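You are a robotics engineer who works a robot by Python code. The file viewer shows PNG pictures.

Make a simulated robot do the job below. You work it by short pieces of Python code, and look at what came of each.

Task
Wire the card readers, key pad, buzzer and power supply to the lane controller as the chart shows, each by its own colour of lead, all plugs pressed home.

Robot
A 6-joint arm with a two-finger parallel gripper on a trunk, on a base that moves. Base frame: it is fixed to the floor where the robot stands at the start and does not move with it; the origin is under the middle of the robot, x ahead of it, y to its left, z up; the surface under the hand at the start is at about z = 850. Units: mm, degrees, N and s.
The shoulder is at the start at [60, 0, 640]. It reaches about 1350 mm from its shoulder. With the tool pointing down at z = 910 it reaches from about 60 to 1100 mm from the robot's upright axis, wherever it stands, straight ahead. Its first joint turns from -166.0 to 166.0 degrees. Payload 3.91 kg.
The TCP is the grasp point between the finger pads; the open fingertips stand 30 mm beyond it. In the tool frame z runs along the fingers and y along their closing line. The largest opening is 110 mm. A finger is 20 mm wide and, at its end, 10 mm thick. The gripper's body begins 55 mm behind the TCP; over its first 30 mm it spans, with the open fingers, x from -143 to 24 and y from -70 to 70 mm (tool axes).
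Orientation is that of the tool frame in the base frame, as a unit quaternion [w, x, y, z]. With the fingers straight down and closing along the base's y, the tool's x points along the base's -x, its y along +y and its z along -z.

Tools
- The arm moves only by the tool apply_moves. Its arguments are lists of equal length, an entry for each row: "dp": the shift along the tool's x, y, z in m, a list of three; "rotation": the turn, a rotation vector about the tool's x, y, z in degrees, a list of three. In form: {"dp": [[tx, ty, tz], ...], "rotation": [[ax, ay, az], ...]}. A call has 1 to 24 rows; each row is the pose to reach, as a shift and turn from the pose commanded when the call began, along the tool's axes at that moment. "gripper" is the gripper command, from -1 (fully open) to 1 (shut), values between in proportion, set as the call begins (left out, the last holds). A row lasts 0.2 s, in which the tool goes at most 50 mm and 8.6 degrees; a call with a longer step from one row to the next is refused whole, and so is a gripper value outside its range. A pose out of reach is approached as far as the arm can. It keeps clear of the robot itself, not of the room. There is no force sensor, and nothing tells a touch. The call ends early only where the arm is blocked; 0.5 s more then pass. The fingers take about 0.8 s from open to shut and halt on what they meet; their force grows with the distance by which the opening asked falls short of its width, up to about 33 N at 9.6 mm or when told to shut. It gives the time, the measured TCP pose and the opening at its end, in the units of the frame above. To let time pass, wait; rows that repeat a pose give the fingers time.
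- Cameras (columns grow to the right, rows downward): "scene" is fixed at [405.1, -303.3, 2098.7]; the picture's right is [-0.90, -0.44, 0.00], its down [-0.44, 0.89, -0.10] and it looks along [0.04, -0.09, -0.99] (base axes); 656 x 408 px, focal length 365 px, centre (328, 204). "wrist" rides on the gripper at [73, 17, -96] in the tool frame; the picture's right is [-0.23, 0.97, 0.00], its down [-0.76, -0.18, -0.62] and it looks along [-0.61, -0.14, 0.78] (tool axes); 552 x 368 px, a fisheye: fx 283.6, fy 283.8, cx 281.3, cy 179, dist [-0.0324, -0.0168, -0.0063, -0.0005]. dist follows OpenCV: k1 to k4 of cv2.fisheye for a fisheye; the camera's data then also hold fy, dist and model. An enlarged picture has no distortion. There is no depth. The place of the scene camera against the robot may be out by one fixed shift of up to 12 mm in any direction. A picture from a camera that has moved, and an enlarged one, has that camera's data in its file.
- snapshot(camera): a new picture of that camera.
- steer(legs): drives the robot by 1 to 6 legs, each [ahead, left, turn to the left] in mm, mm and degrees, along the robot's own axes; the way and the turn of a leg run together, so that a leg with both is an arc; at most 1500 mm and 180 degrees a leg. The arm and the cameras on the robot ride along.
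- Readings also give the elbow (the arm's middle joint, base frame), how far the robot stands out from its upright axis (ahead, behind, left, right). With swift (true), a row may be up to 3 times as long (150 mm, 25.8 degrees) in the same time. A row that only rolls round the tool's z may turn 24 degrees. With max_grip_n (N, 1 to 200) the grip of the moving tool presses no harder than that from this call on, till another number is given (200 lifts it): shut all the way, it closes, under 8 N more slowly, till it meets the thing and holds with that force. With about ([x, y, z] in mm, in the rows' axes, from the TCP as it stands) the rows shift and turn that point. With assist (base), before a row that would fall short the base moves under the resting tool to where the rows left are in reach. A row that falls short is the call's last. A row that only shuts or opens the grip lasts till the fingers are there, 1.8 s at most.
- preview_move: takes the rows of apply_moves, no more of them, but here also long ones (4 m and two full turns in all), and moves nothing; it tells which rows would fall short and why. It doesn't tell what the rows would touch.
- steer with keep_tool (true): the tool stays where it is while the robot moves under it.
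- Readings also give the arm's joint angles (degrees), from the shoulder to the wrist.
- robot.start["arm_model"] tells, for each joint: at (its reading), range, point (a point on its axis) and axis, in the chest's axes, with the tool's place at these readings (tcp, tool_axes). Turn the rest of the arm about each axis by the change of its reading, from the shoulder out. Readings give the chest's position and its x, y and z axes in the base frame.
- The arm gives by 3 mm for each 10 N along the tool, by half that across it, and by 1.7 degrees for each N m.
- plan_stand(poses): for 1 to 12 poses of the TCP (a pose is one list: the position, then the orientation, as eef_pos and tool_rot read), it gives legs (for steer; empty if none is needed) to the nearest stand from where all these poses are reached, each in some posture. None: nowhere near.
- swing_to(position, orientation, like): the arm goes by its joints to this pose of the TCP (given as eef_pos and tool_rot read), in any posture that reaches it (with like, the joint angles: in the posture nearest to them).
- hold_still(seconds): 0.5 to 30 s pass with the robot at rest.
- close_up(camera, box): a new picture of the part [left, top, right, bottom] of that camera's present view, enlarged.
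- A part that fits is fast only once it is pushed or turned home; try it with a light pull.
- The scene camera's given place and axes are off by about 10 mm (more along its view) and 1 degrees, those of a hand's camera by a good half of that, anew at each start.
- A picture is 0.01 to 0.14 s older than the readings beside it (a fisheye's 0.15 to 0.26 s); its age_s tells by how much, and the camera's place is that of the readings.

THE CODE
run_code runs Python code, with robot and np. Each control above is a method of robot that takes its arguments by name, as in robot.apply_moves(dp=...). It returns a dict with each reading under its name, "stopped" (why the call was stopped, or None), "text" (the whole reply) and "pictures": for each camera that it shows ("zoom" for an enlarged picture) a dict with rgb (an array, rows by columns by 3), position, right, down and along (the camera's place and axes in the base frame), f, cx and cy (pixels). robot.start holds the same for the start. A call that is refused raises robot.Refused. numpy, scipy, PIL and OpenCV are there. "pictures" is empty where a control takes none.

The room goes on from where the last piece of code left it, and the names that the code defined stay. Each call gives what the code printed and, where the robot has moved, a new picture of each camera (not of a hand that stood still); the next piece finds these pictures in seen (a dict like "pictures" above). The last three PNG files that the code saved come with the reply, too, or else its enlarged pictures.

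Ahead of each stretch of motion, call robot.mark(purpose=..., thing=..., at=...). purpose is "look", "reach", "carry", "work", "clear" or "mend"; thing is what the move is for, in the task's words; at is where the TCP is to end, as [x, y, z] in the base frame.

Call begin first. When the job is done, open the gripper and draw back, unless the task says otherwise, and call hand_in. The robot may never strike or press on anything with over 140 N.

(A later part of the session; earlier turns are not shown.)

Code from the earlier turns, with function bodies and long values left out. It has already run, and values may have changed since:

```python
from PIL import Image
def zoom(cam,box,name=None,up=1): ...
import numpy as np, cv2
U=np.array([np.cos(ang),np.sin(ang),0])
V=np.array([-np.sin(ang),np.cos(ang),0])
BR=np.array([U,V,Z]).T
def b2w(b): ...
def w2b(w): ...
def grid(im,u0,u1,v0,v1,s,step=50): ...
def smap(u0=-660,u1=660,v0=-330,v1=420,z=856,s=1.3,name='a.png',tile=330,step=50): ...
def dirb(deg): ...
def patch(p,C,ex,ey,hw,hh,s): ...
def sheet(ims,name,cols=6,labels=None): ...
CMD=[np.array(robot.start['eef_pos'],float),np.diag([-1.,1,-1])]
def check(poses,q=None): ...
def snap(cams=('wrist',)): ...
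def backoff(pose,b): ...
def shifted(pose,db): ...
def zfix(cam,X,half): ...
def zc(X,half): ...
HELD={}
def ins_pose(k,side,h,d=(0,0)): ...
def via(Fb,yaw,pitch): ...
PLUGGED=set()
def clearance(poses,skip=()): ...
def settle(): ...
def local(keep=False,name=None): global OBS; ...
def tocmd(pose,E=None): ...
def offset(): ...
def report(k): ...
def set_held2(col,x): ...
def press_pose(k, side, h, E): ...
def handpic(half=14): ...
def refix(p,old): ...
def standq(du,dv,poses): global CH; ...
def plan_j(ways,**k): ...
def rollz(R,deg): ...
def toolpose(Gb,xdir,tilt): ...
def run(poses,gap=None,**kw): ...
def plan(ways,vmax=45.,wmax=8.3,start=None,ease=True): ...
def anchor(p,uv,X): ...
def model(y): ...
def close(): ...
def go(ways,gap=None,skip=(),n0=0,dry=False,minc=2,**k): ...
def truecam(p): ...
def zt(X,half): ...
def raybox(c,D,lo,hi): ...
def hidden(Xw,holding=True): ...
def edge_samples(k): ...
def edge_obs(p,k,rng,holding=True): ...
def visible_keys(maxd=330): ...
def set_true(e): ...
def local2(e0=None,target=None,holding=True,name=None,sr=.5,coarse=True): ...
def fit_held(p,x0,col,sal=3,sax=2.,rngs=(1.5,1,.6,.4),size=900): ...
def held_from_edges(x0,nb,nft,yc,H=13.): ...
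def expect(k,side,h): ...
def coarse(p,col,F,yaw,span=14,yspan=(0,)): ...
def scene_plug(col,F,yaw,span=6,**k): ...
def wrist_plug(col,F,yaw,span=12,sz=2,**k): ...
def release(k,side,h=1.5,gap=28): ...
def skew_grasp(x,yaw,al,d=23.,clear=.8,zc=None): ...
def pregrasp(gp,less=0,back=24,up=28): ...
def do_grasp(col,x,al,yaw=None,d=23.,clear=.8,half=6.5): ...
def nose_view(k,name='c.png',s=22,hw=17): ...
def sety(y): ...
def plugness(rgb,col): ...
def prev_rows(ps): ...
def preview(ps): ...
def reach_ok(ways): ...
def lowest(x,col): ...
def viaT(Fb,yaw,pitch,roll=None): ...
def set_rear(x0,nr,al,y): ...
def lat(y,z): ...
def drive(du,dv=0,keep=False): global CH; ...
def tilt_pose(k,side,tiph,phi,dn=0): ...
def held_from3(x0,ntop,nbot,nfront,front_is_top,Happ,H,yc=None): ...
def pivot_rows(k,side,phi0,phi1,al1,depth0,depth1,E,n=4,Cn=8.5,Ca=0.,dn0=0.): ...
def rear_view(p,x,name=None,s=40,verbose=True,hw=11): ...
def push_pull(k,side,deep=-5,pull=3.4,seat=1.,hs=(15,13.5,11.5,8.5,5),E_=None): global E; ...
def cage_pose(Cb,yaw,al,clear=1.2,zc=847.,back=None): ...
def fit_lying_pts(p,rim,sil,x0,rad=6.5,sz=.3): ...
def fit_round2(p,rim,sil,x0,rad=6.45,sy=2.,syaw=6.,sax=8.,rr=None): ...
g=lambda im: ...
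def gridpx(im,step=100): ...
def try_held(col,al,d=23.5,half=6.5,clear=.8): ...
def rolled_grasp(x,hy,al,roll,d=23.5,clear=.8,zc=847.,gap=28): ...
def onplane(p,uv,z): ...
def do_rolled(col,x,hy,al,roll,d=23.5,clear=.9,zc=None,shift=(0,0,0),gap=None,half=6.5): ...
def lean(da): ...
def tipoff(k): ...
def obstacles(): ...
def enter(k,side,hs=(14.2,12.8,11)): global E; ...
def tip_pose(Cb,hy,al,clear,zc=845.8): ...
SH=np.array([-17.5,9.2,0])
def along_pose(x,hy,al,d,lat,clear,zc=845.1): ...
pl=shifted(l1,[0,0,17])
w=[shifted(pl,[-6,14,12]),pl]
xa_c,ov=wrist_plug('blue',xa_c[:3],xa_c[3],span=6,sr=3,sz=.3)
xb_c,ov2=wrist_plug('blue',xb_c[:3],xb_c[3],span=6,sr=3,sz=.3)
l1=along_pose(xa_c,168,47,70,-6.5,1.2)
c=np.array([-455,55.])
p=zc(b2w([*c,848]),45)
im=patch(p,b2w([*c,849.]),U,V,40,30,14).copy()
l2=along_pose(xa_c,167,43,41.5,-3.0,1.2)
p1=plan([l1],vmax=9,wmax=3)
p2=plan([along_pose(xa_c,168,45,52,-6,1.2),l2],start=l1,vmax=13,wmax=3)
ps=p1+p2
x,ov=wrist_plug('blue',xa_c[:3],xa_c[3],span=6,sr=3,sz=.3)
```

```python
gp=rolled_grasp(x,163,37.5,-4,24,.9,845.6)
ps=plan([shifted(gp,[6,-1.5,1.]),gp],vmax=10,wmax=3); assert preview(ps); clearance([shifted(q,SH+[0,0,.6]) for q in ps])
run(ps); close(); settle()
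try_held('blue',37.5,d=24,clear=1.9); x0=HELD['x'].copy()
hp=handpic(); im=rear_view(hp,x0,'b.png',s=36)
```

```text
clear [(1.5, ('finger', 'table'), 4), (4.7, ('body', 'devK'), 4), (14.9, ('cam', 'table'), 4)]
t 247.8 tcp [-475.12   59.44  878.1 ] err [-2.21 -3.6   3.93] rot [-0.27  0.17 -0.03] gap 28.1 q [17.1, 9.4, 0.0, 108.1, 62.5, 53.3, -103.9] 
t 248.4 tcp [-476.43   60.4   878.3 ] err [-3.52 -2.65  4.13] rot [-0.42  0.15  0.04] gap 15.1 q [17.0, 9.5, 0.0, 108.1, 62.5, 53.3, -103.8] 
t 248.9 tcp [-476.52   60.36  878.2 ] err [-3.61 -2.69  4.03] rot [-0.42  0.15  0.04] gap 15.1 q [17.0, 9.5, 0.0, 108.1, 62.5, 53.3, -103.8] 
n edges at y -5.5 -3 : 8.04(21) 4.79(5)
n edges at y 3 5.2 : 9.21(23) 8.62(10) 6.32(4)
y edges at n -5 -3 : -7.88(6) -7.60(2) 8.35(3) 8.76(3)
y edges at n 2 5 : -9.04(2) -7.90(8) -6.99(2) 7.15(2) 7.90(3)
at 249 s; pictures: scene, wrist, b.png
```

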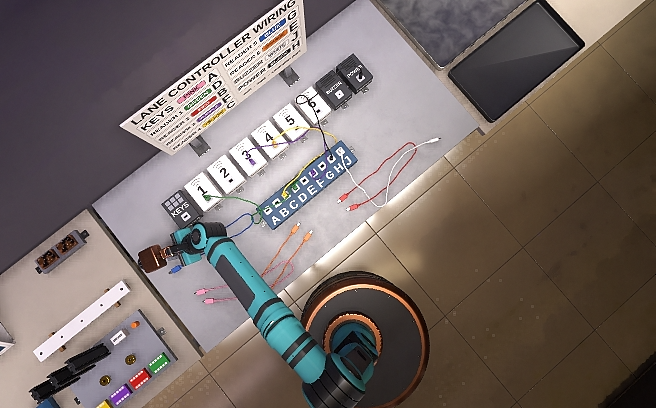

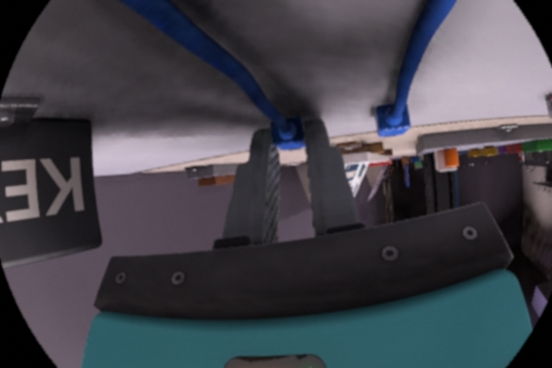

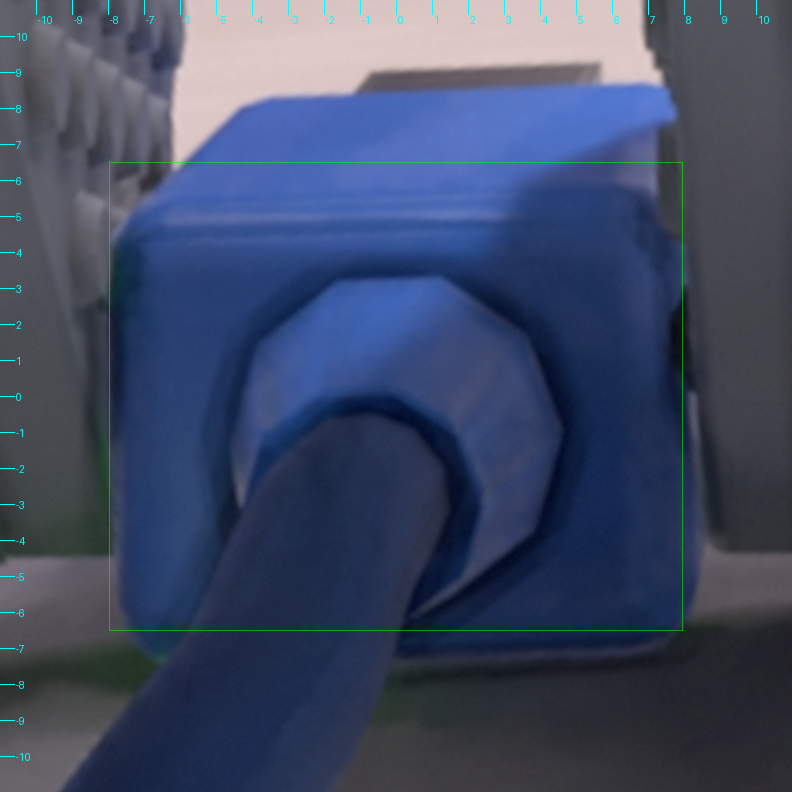

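```python
held_from_edges(x0,-7.25,8.45,0.15); sety(-.3)
k='G'; side=0
Eg=(BR@np.array([-6,0.,-2]),np.eye(3))
tgt=tocmd(ins_pose(k,side,24),Eg)
clearance([ins_pose(k,side,0)])
F0=w2b(CMD[0]+CMD[1]@HELD['F']); print(F0)
w=[via([F0[0]+2,F0[1],897],160,5),via([-440,85,1000],135,30),via([-290,100,1060],95,50),via([-110,65,1055],50,68),via([35,15,1005],12,85),via([80,-14,955],0,90),tgt]
ps=go(w,dry=True,n0=3); clearance([shifted(q,SH) for q in ps[1:8]])
i=int(np.argmax([w2b(P+R@HELD['F'])[0]>30 for P,R in ps])); print(i,len(ps))
robot.mark(purpose='carry',thing='blue plug to controller port G',at=[float(v) for v in tgt[0]])
run(ps[:i+1]); rest=ps[i+1:]; snap()
m=smap(-600,200,-130,230,880,2.4,'c.png')
```

```text
rear n -0.75 front n -0.44 alpha 38.19 F [-8.4  -0.25 46.14]
clear [(2.8, ('finger', 'plugH'), 0), (10.1, ('finger', 'ctrl'), 0), (24.9, ('bulge', 'ctrl'), 0)]
[-512.27   76.96  852.82]
qmin [ 13.   7.   0.  63.  -0.  54. -97.   0.] qmax [ 62.  21.   0. 106.  58. 114.  56.   0.] maxstep [ 4.  1.  0.  5. 10.  5. 15.  0.]
clear [(15.8, ('finger', 'plugH'), 22)]
rows 26
clear []
22 26
t 254.3 tcp [  62.56    9.75 1040.5 ] err [-1.8  -2.9  -0.07] rot [-0.13  0.21 -0.09] gap 14.9 q [56.1, 19.3, 0.0, 72.5, 27.1, 110.2, 53.3]
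at 254 s; pictures: scene, wrist, c.png
```

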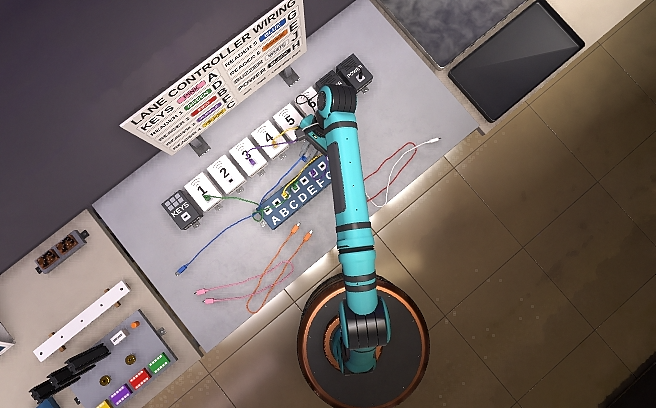

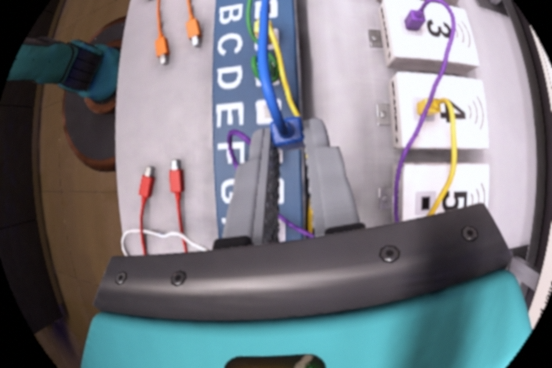

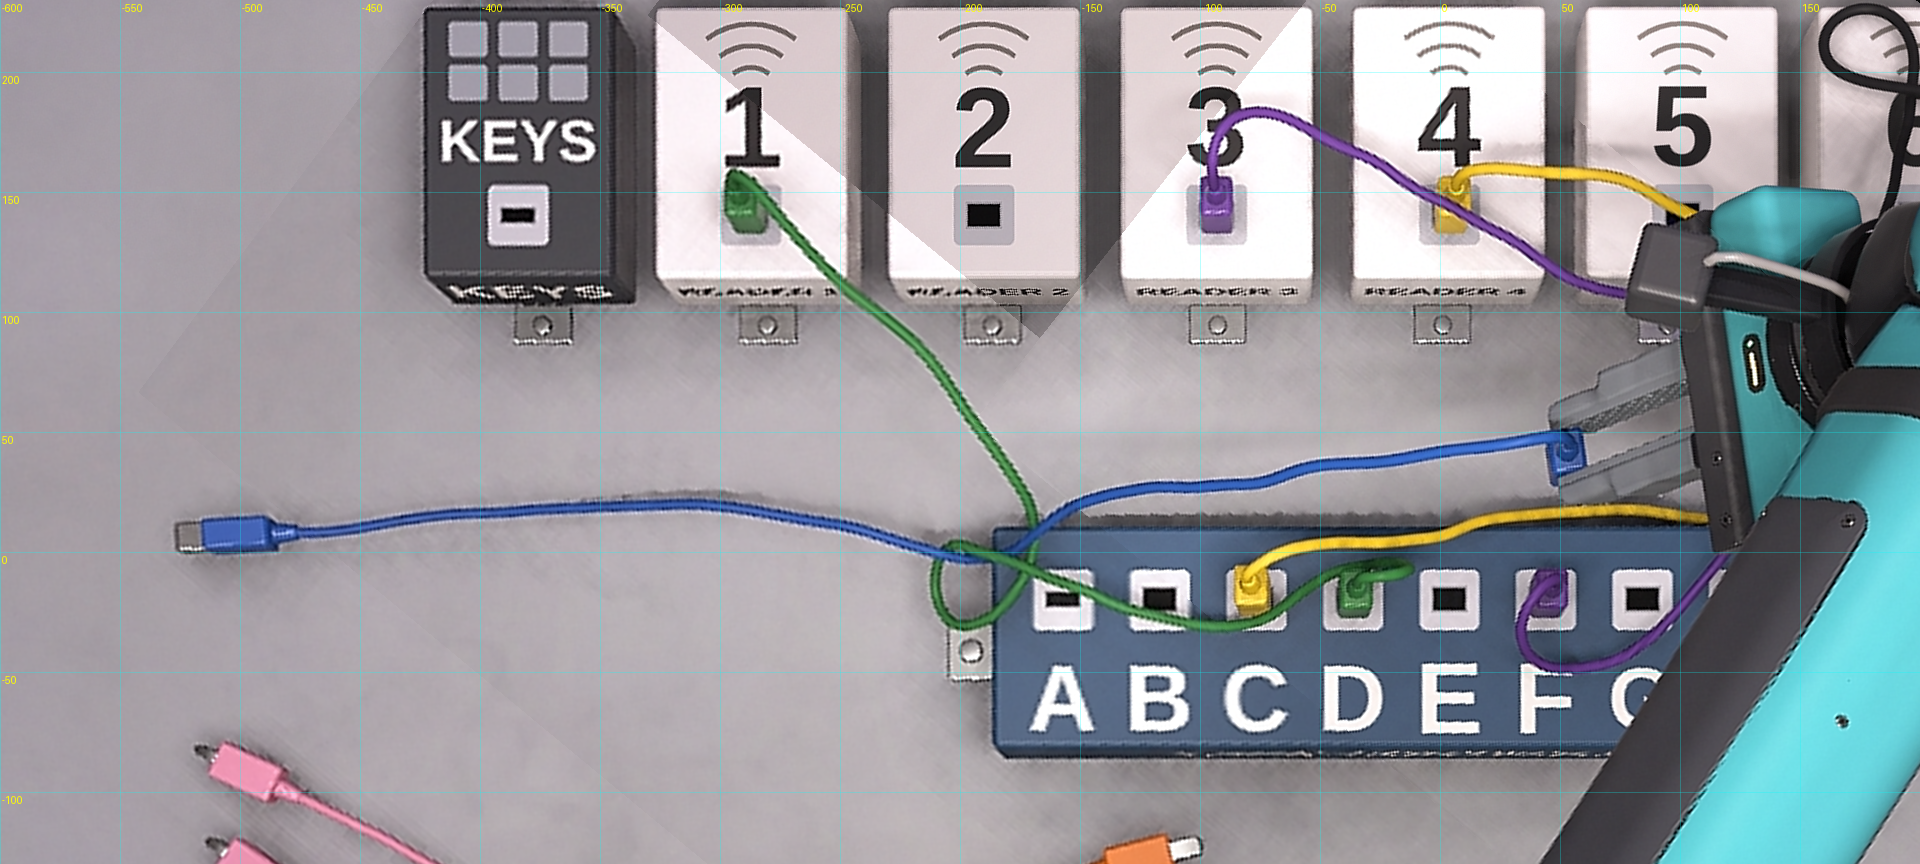

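```python
tst=rest+[tocmd(ins_pose(k,side,h),Eg) for h in (12,0,-5)]; Q=check(tst); print(Q[:,5].round(1)); assert preview(tst)
run(rest); settle()
local2(np.r_[Eg[0],0,0,0],target=k,name='a.png'); report(k)
hp=handpic(); im=rear_view(hp,x0,'b.png',s=36)
m=smap(-600,200,-130,230,880,2.4,'c.png')
```

```text
qmin [ 60.  19.   0.  76.  30. 100.  51.   0.] qmax [ 62.  20.   0.  85.  30. 107.  56.   0.] maxstep [4. 0. 0. 4. 3. 3. 2. 0.]
[106.9 103.8 102.1 101.1 100.   99.6]
t 255.5 tcp [107.68 -23.1  953.5 ] err [-3.51 -2.64 -1.61] rot [-0.14  0.46 -0.02] gap 14.9 q [61.7, 18.8, 0.0, 83.0, 30.2, 102.3, 52.3] 
t 256.0 tcp [107.76 -23.29 953.3 ] err [-3.43 -2.82 -1.81] rot [-0.35  0.47  0.15] gap 14.9 q [61.7, 18.8, 0.0, 83.0, 30.1, 102.3, 52.3] 
true-cmd [-6.07  1.83 -2.93] rot [-0.41  0.49  0.05] holes ['5'] edges {'D': (16, 0.1), 'E': (31, 0.08), 'F': (13, 0.04), 'G': (2, 0.04), 'H': (3, 0.13), '4': (17, 0.12), '5': (46, 0.02)} sd [0.08 0.1  0.15]
F-sock [-0.25  1.67 23.13] tip-sock [-0.37  1.57  9.63] tilt [-0.49 -0.41] n 0.0
n edges at y -5.5 -3 : 10.65(3) 7.93(14) 5.51(3) 5.38(4) 4.96(3)
n edges at y 3 5.2 : 10.76(8) 9.32(15) 8.57(2) 5.60(5) -6.01(3) -7.40(4)
y edges at n -5 -3 : -10.76(6) -7.99(6) -6.99(3) -6.68(4) 6.32(3) 7.35(2) 8.07(3) 8.32(3) 8.60(5) 8.93(5)
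y edges at n 2 5 : -9.62(7) -8.54(2) -8.18(3) -7.88(5) -7.01(7) -6.79(8) 6.29(3) 7.54(3) 8.01(12)
at 256 s; pictures: scene, wrist, a.png, b.png, c.png
```

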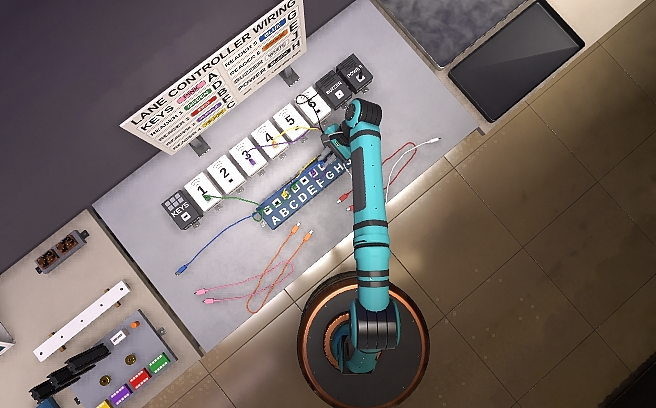

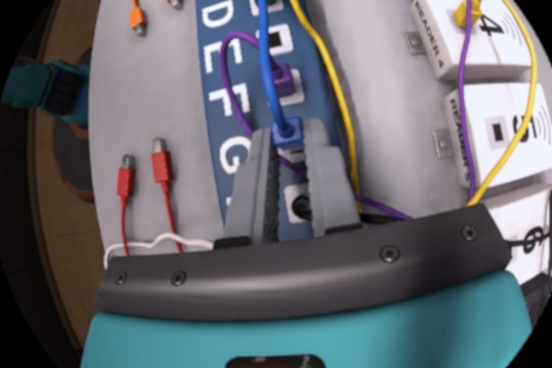

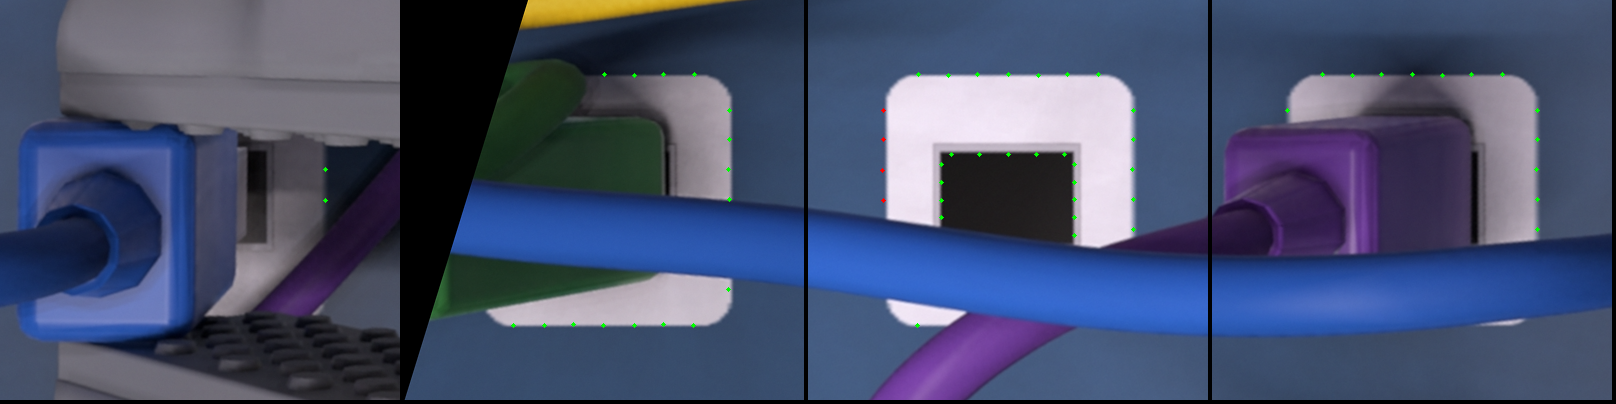

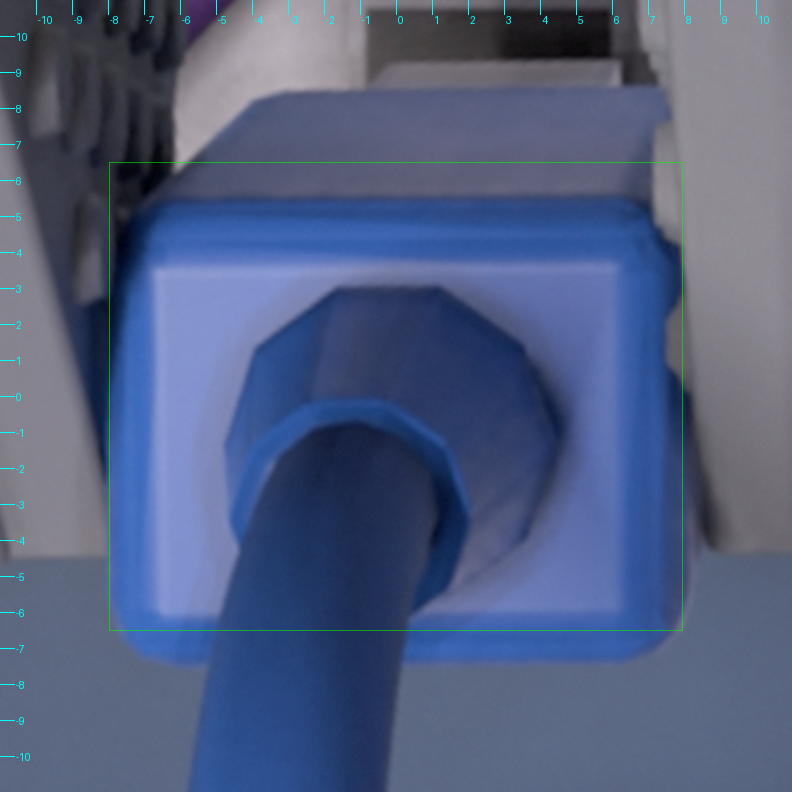

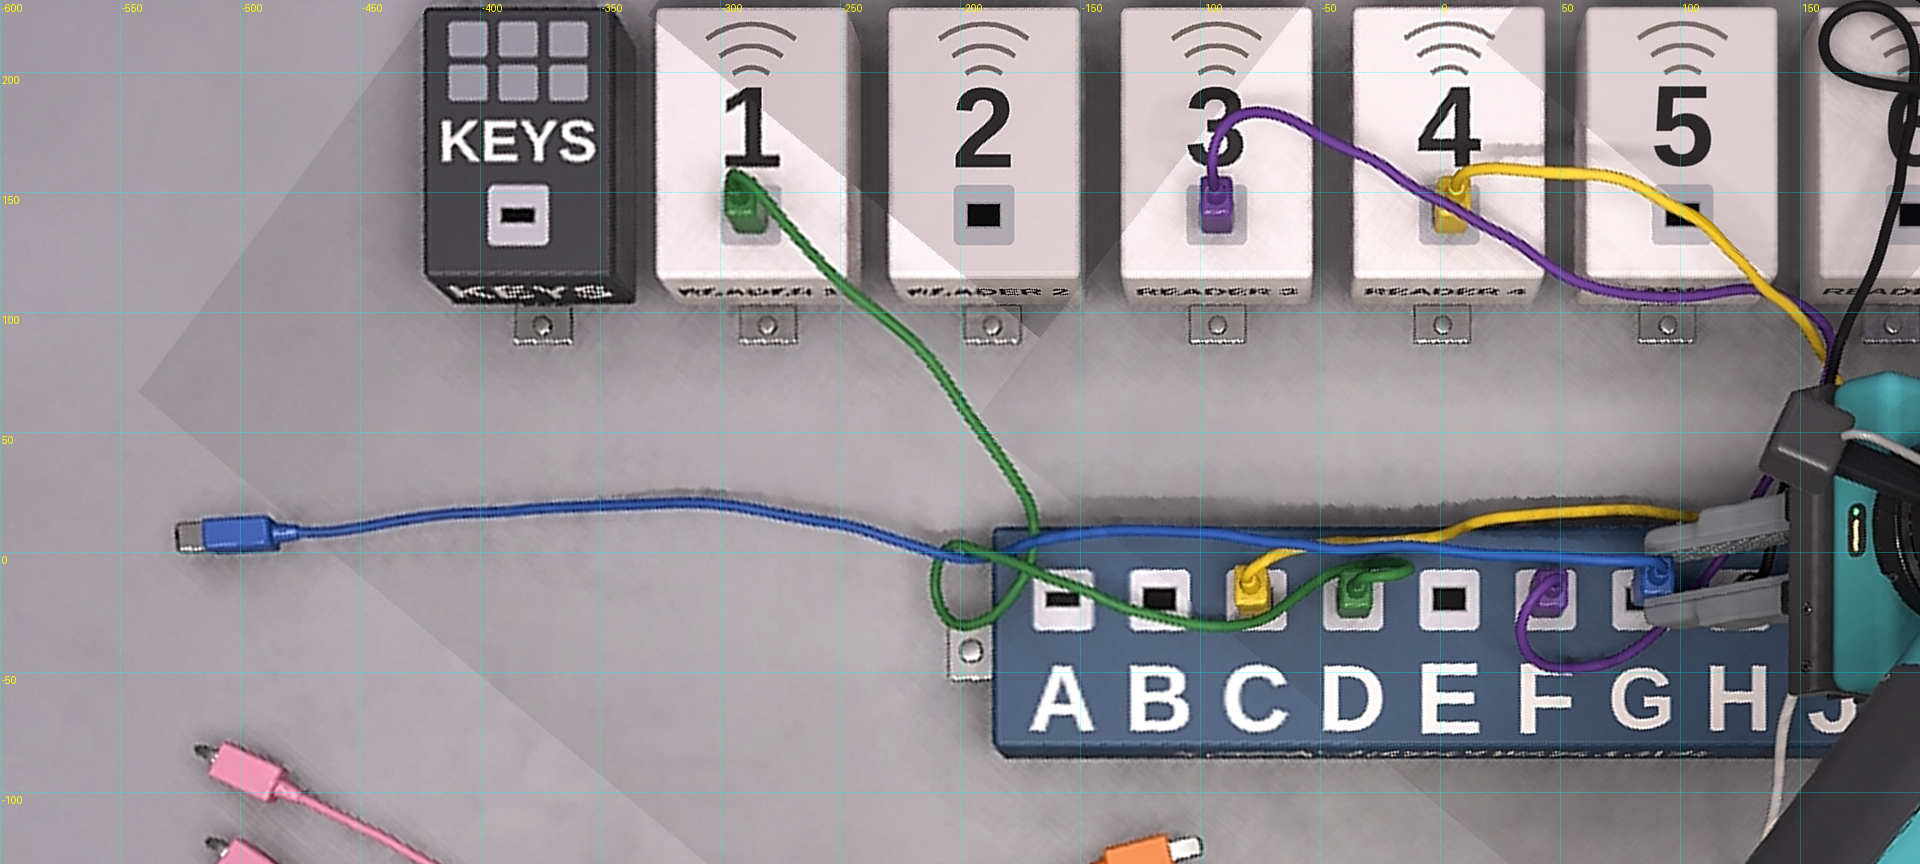

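```python
held_from_edges(x0,-7.42,8.55,0.0); sety(-.35); lean(.7); E=offset()
robot.mark(purpose='work',thing='press blue plug into port G',at=[float(v) for v in tocmd(ins_pose(k,side,0),E)[0]])
run([tocmd(ins_pose(k,side,18.5),E),tocmd(ins_pose(k,side,15.6),E)]); settle()
local2(target=k); report(k); nose_view(k)
```

```text
rear n -0.92 front n -0.32 alpha 38.83 F [-8.5  -0.4  46.06]
t 256.7 tcp [107.73 -25.93 947.2 ] err [-3.05 -3.53 -0.59] rot [-0.19  0.29 -0.13] gap 14.9 q [61.8, 18.5, 0.0, 84.1, 30.0, 101.0, 51.7] 
t 257.2 tcp [107.68 -26.06 947.1 ] err [-3.1  -3.66 -0.69] rot [-0.19  0.29 -0.13] gap 14.9 q [61.8, 18.5, 0.0, 84.1, 30.0, 101.0, 51.7] 
true-cmd [-6.22  2.08 -2.15] rot [-0.31  0.47 -0.18] holes ['5'] edges {'D': (16, 0.09), 'E': (29, 0.1), 'F': (13, 0.04), 'G': (1, 0.11), 'H': (5, 0.12), '4': (16, 0.11), '5': (48, 0.02)} sd [0.07 0.11 0.16]
F-sock [-0.14  0.31 16.38] tip-sock [-0.14  0.34  2.88] tilt [0.02 0.1 ] n -0.2
at 257 s; pictures: scene, wrist, c.png
```

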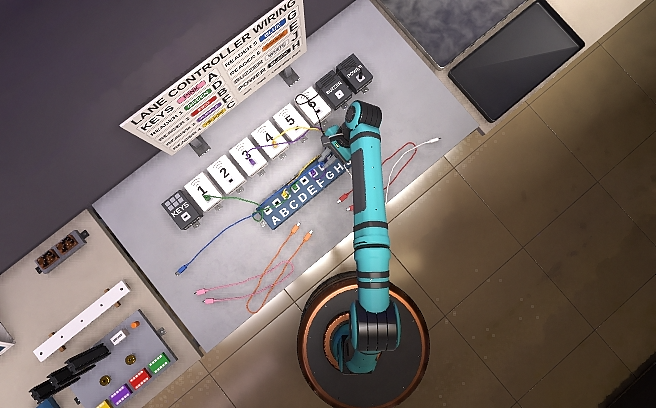

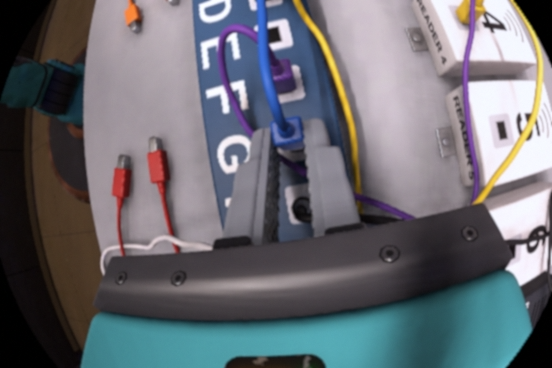

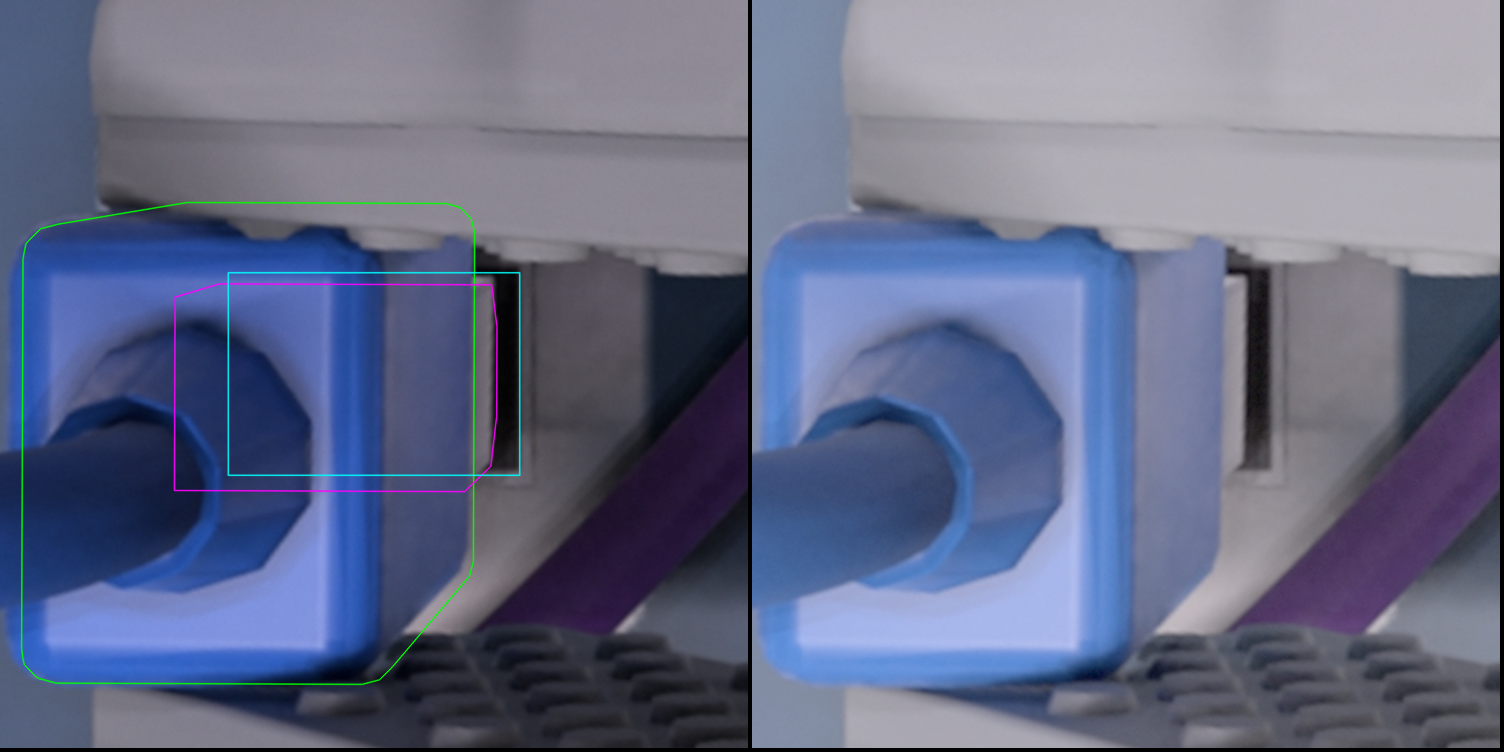

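```python
h=push_pull(k,side,deep=-5,pull=3.7)
hp=handpic(); im=rear_view(hp,x0,'b.png',s=24)
xb,ov=scene_plug('blue',[-511,5],181,span=6,roll=90,sr=8); sheet(ov,'a.png')
```

```text
t 259.8 tcp [107.61 -26.64 933.4 ] err [-3.33 -4.08 -1.7 ] rot [-0.39  0.21 -0.26] gap 14.9 q [61.8, 18.8, 0.0, 85.2, 29.6, 99.9, 51.1] 
t 260.3 tcp [107.47 -26.81 933.6 ] err [-3.47 -4.26 -1.5 ] rot [-0.18  0.08 -0.23] gap 14.9 q [61.8, 18.6, 0.0, 85.3, 29.6, 99.7, 51.0] 
true-cmd [-6.09  2.15 -4.7 ] rot [-0.37  0.22 -0.35] holes ['5'] edges {'E': (25, 0.08), 'F': (20, 0.05), 'G': (3, 0.1), 'H': (4, 0.16), '4': (16, 0.11), '5': (48, 0.02)} sd [0.06 0.11 0.18]
F-sock [0.22 0.06 1.12] tip-sock [  0.28   0.05 -12.38] tilt [ 0.26 -0.06] n -0.2
seat height 1.12, pull stretch 2.58 mm
n edges at y -5.5 -3 : 7.98(6) 5.48(4) 4.94(4)
n edges at y 3 5.2 : 9.48(4) 9.19(3) 8.85(9) 8.56(12) 5.60(5) 4.65(2) -5.98(5) -7.44(6)
y edges at n -5 -3 : -10.77(7) -7.98(9) -6.69(6) 6.27(4) 7.40(4) 8.06(3) 8.44(6) 8.65(12) 9.10(9)
y edges at n 2 5 : -9.65(9) -8.56(3) -8.19(4) -7.69(2) -6.98(11) 6.19(4) 7.23(3) 7.52(3) 7.98(14)
coarse 0.09 [-511.    11.   852.5] 191
blue [-511.28   10.4   852.5   189.24   -0.01   90.83   28.     15.9    13.  ] [8] 6 0.1 sd [0.24 1.77 0.05 5.79 0.5  7.85]
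at 260 s; pictures: scene, wrist, b.png, a.png
```

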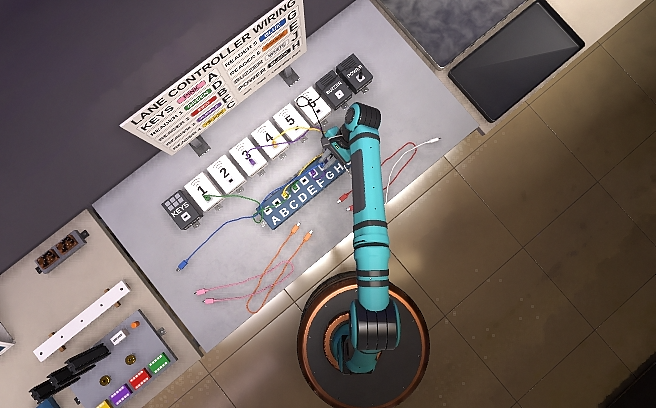

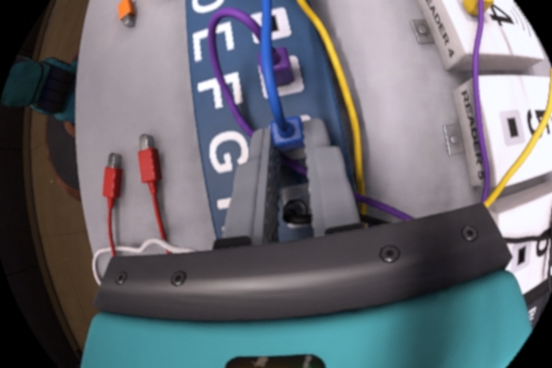

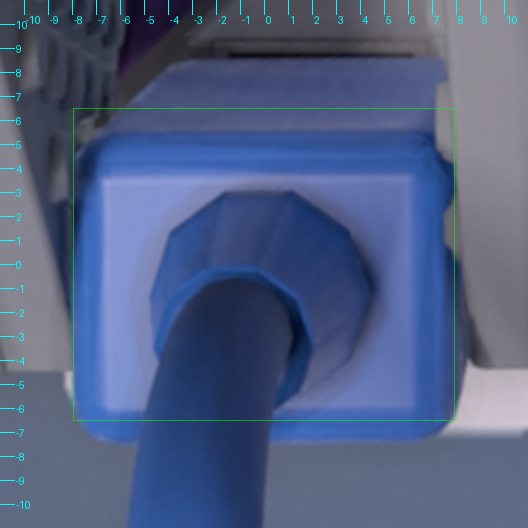

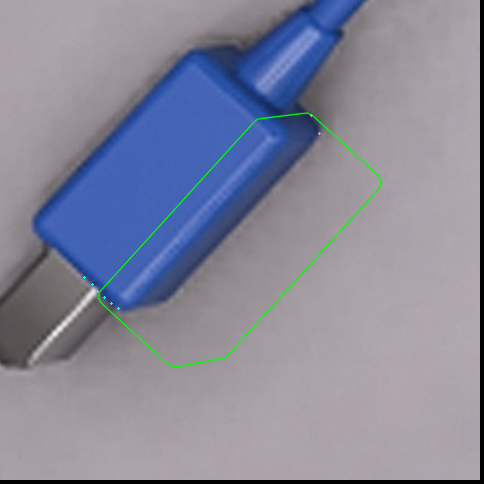

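```python
PLUGGED.add('G')
xb,ov=scene_plug('blue',[-513,18],186,span=8,roll=0,sr=15); sheet(ov,'a.png')
m=smap(-560,140,-90,200,880,2.8,'c.png')
p=zfix('scene',b2w([-190,-5,890]),60); Image.fromarray(patch(p,b2w([-190,-5,890]),U,V,45,45,10)).save('b.png')
```

```text
coarse 0.84 [-513.    22.   852.5] 186
blue [-512.67   21.02  852.5   188.41    0.03    0.49   28.     15.9    13.  ] [82] 81 0.03 sd [0.08 0.08 0.05 0.29 0.48 0.61]
at 260 s; pictures: a.png, c.png, b.png
```

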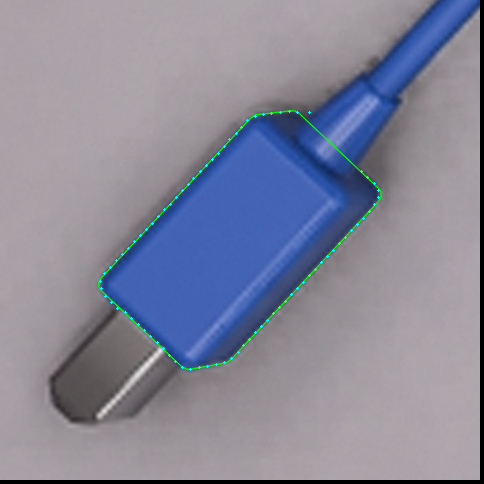

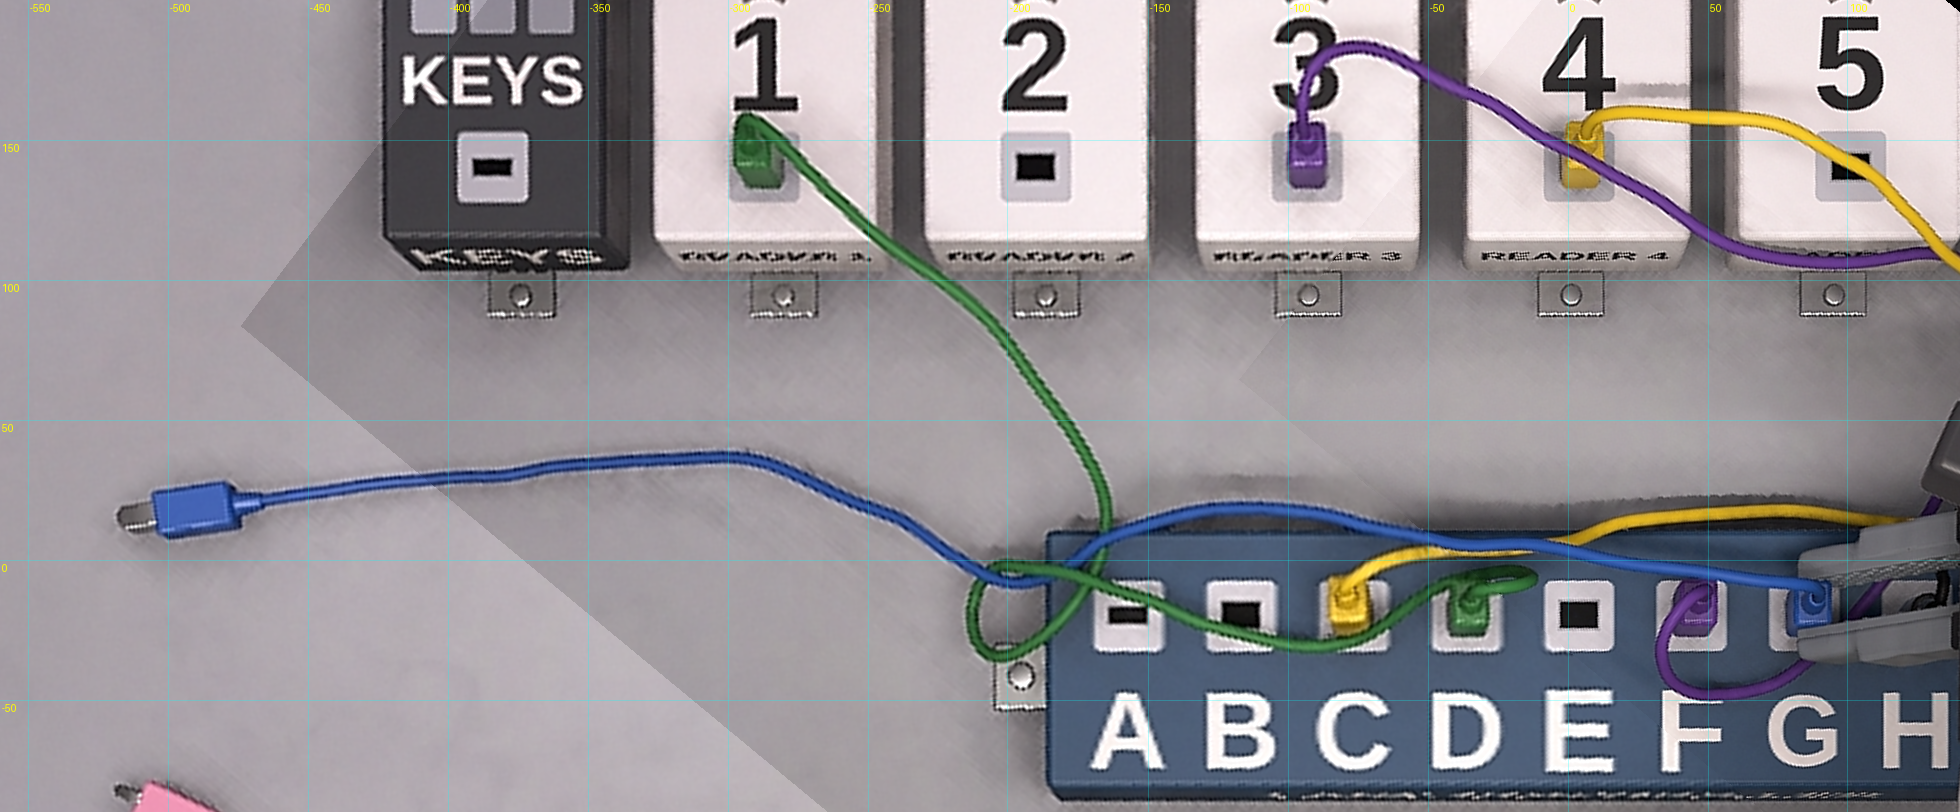

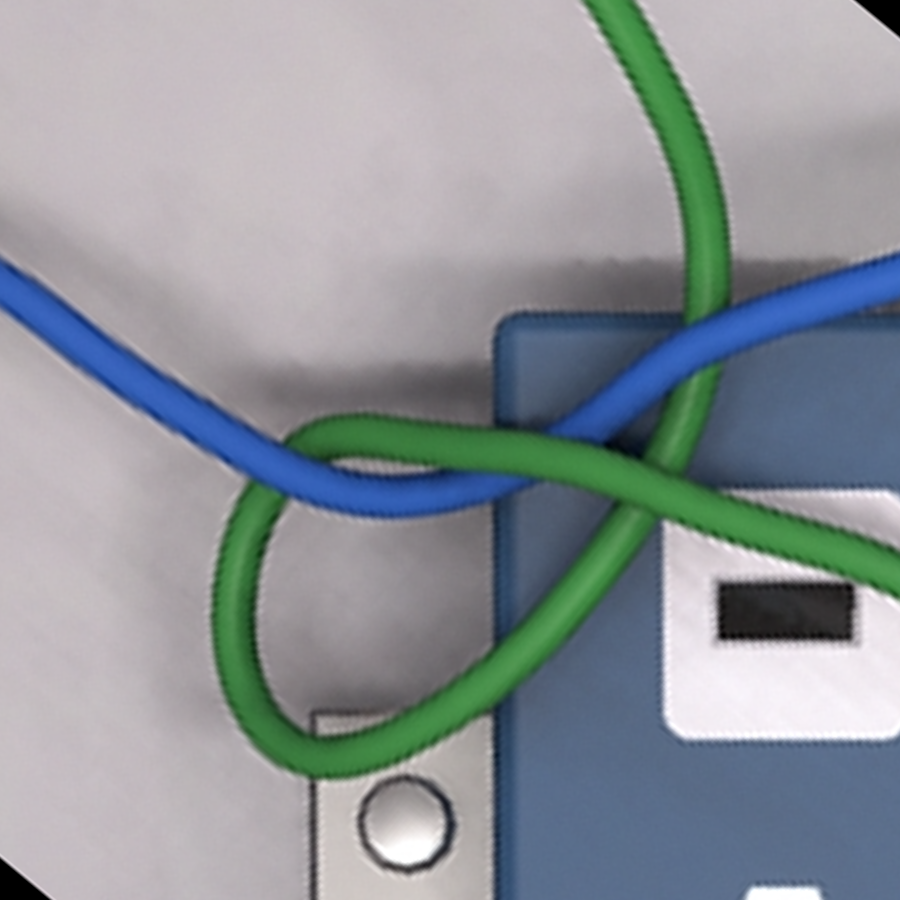

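```python
for hy in (188,184,180): print(hy,end=' '); clearance([rolled_grasp(xb,hy,34.5,0)])
SH=np.array([-17.,7.,0]); xb_c=np.r_[xb[:2]-SH[:2],851.6,xb[3]]
gp=rolled_grasp(xb_c,184,34.5,0,zc=845.3); pg=pregrasp(gp,back=16,up=28)
st=press_pose('G',0,1.1,E)
w=[backoff(st,60),toolpose([60,-10,1030],205,-25),toolpose([-180,20,1040],280,5),toolpose([-400,20,975],345,38),toolpose([-440,20,915],362,52),pg]
ps=plan(w,start=st); check(ps); clearance([shifted(q,SH) for q in ps[6:]]); assert preview(ps); print(len(ps))
release('G',0,1.1,gap=26)
robot.mark(purpose='reach',thing='blue lead, second plug',at=[float(v) for v in gp[0]])
go(w,n0=2); settle()
x,ov=wrist_plug('blue',xb_c[:3],xb_c[3],span=10,sr=5,sz=.7); sheet(ov,'a.png')
```

```text
188 clear [(2.2, ('finger', 'table'), 0), (6.1, ('cam', 'table'), 0), (7.4, ('body', 'devK'), 0)]
184 clear [(2.2, ('finger', 'table'), 0), (6.1, ('cam', 'table'), 0), (12.5, ('body', 'devK'), 0)]
180 clear [(2.2, ('finger', 'table'), 0), (6.1, ('cam', 'table'), 0), (18.1, ('body', 'devK'), 0)]
qmin [  22.    1.    0.   71.    0.   69. -113.    0.] qmax [ 64.  21.   0. 104.  58. 111.  52.   0.] maxstep [3. 3. 0. 5. 6. 4. 9. 0.]
clear [(24.2, ('body', 'devK'), 21)]
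28
t 261.0 tcp [107.93 -25.62 932.8 ] err [-3.01 -3.07  0.3 ] rot [-0.27  0.13 -0.2 ] gap 25.8 q [61.8, 18.7, 0.0, 85.3, 29.5, 99.7, 51.0] 
qmin [  22.    1.    0.   71.    0.   69. -113.    0.] qmax [ 64.  21.   0. 104.  58. 111.  52.   0.] maxstep [3. 3. 0. 5. 6. 4. 9. 0.]
clear []
rows 28
t 266.4 tcp [-388.41   13.4   999.2 ] err [-3.47 -2.61  4.35] rot [-0.07  0.54 -0.38] gap 25.8 q [22.1, 2.8, 0.0, 99.1, 39.3, 70.1, -83.9] 
t 267.8 tcp [-440.04   17.18  902.9 ] err [-2.62 -2.46  3.57] rot [ 0.03  0.52 -0.47] gap 25.8 q [21.7, 10.6, 0.0, 104.9, 58.2, 77.1, -112.4] 
t 268.3 tcp [-440.13   17.13  902.7 ] err [-2.71 -2.5   3.37] rot [-0.09  0.41 -0.37] gap 25.8 q [21.7, 10.6, 0.0, 104.9, 58.2, 77.1, -112.4] 
coarse 0.77 [-499.67   14.02  851.6 ] 188.40668481754307
blue [-500.53   13.02  851.39  190.54    0.48    1.3    28.     15.9    13.  ] [82] 78 0.08 sd [1.17 0.11 0.23 0.44 0.36 0.7 ]
at 268 s; pictures: scene, wrist, a.png
```

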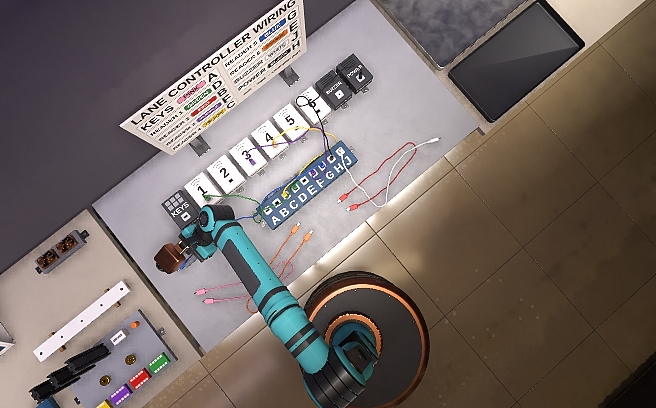

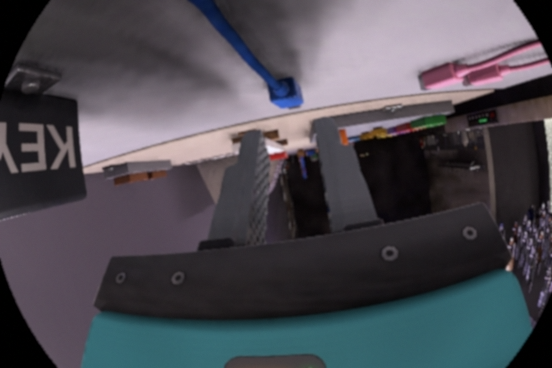

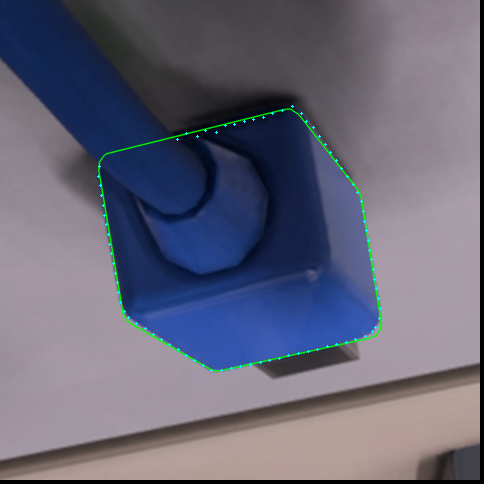

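```python
x,ov=wrist_plug('blue',[x[0]+1,x[1],851.8],x[3],span=4,sr=5,sz=.25)
do_rolled('blue',x,187,34.5,0,d=23.5,zc=845.4,shift=SH+[0,0,.6])
x0=HELD['x'].copy(); hp=handpic(); im=rear_view(hp,x0,'b.png',s=36)
```

```text
coarse 0.82 [-499.53   13.02  851.8 ] 190.54493704454666
blue [-499.65   13.04  851.61  190.37    0.49    1.24   28.     15.9    13.  ] [82] 76 0.08 sd [0.86 0.1  0.16 0.35 0.36 0.73]
clear [(1.3, ('finger', 'table'), 3), (5.2, ('cam', 'table'), 3), (8.6, ('body', 'devK'), 2)]
t 269.5 tcp [-460.94   16.39  874.7 ] err [-3.35 -3.01  3.17] rot [-0.28  0.5  -0.15] gap 25.9 q [20.0, 12.5, 0.0, 105.4, 58.2, 77.0, -115.1] 
t 270.1 tcp [-461.16   16.4   874.7 ] err [-3.58 -3.    3.17] rot [-0.31  0.45 -0.21] gap 14.9 q [20.0, 12.6, 0.0, 105.4, 58.2, 77.0, -115.0] 
t 270.6 tcp [-461.2    16.49  874.7 ] err [-3.62 -2.91  3.17] rot [-0.35  0.48 -0.29] gap 14.9 q [20.0, 12.6, 0.0, 105.4, 58.2, 77.0, -115.0] 
F [-8.42 -0.4  45.86]
n edges at y -5.5 -3 : 10.51(32) 10.24(27) 10.01(21) 7.35(15) 5.79(9)
n edges at y 3 5.2 : 7.43(15) 6.79(4) 6.26(3) 5.46(5) -6.90(7) -7.18(9)
y edges at n -5 -3 : -8.49(4) 7.93(5) 8.24(9) 8.54(15)
y edges at n 2 5 : -9.85(7) -9.12(3) -8.24(9) -7.93(2)
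at 271 s; pictures: scene, wrist, b.png
```

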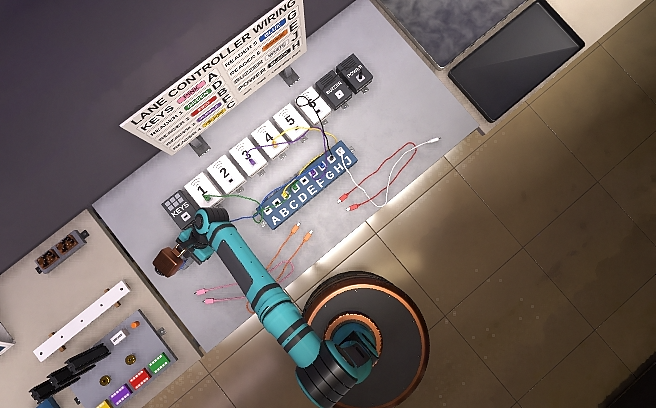

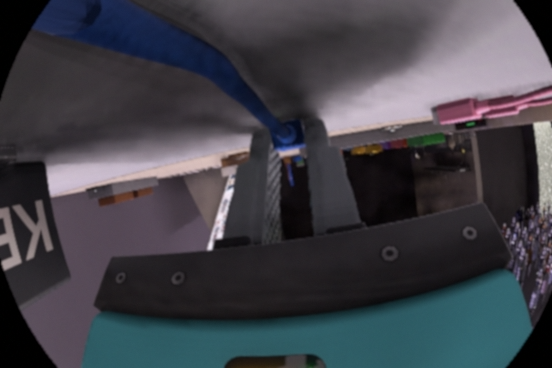

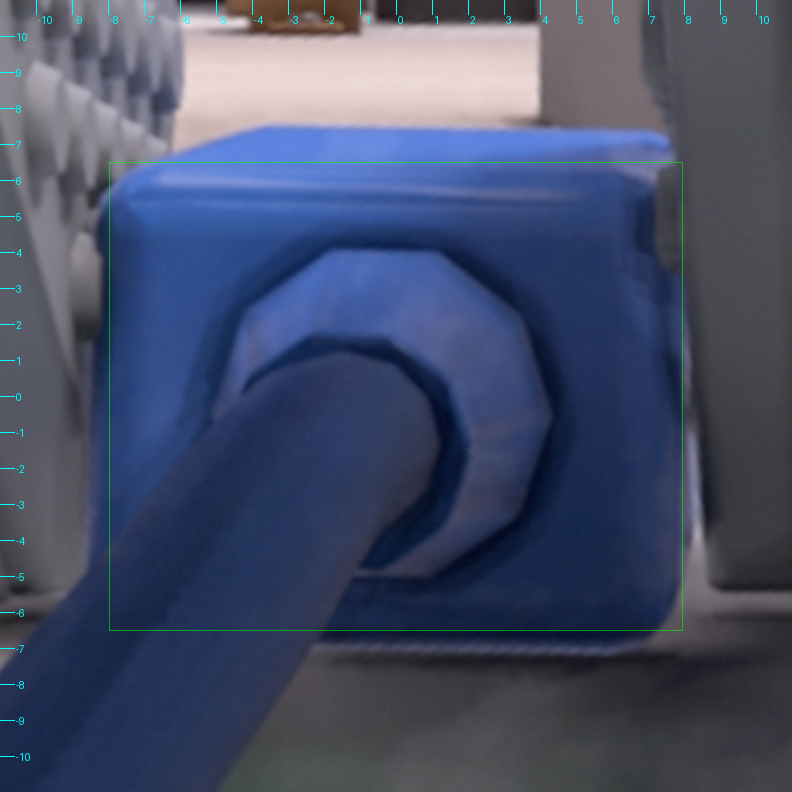

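```python
held_from3(x0,6.4,-6.9,7.43,True,13.0,13.0,yc=-.4); x0=HELD['x'].copy()
k='5'; side=0
Eg=(BR@np.array([-5,4.,-2.5]),np.eye(3))
tgt=tocmd(ins_pose(k,side,22,(24,12)),Eg)
clearance([ins_pose(k,side,0)])
F0=w2b(CMD[0]+CMD[1]@HELD['F']); print(F0)
w=[via([F0[0]+2,F0[1],897],184,5),via([-440,45,995],155,28),via([-300,75,1055],110,50),via([-120,75,1055],58,68),via([40,100,1020],15,85),via([118,142,965],0,90),tgt]
ps=go(w,dry=True,n0=3); clearance([shifted(q,SH) for q in ps[1:8]])
i=int(np.argmax([w2b(P+R@HELD['F'])[0]>20 for P,R in ps])); print(i,len(ps))
robot.mark(purpose='carry',thing='blue plug to reader 5',at=[float(v) for v in tocmd(ins_pose(k,side,20),Eg)[0]])
run(ps[:i+1]); rest=ps[i+1:]; snap()
m=smap(-350,200,-90,230,880,3.4,'c.png')
```

```text
cam [-139.2    12.93   12.96] depth shift -3.14 rear n 0.05 front n 0.04 alpha 34.48 F [-6.67 -0.4  43.25]
clear [(-3.5, ('bulge', 'devZ'), 0), (7.9, ('finger', 'dev5'), 0), (8.5, ('bulge', 'dev6'), 0)]
[-496.76   14.99  852.54]
qmin [  16.    5.    0.   50.    1.   69. -112.    0.] qmax [ 57.  37.   0. 104.  56. 115.  65.   0.] maxstep [ 3.  3.  0.  3.  6.  4. 10.  0.]
clear [(21.0, ('bulge', 'devZ'), 25)]
rows 29
clear []
24 29
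t 276.2 tcp [  25.54   94.86 1069.1 ] err [-1.6  -3.75 -1.  ] rot [ 0.02  0.54 -0.18] gap 14.9 q [48.9, 26.7, 0.0, 56.9, 21.2, 115.3, 49.8] 
t 277.0 tcp [  61.21  102.79 1056.7 ] err [-1.61 -3.82 -1.32] rot [-0.2   0.44 -0.06] gap 14.9 q [51.8, 28.7, 0.0, 55.4, 24.9, 114.6, 55.6]
at 277 s; pictures: scene, wrist, c.png
```

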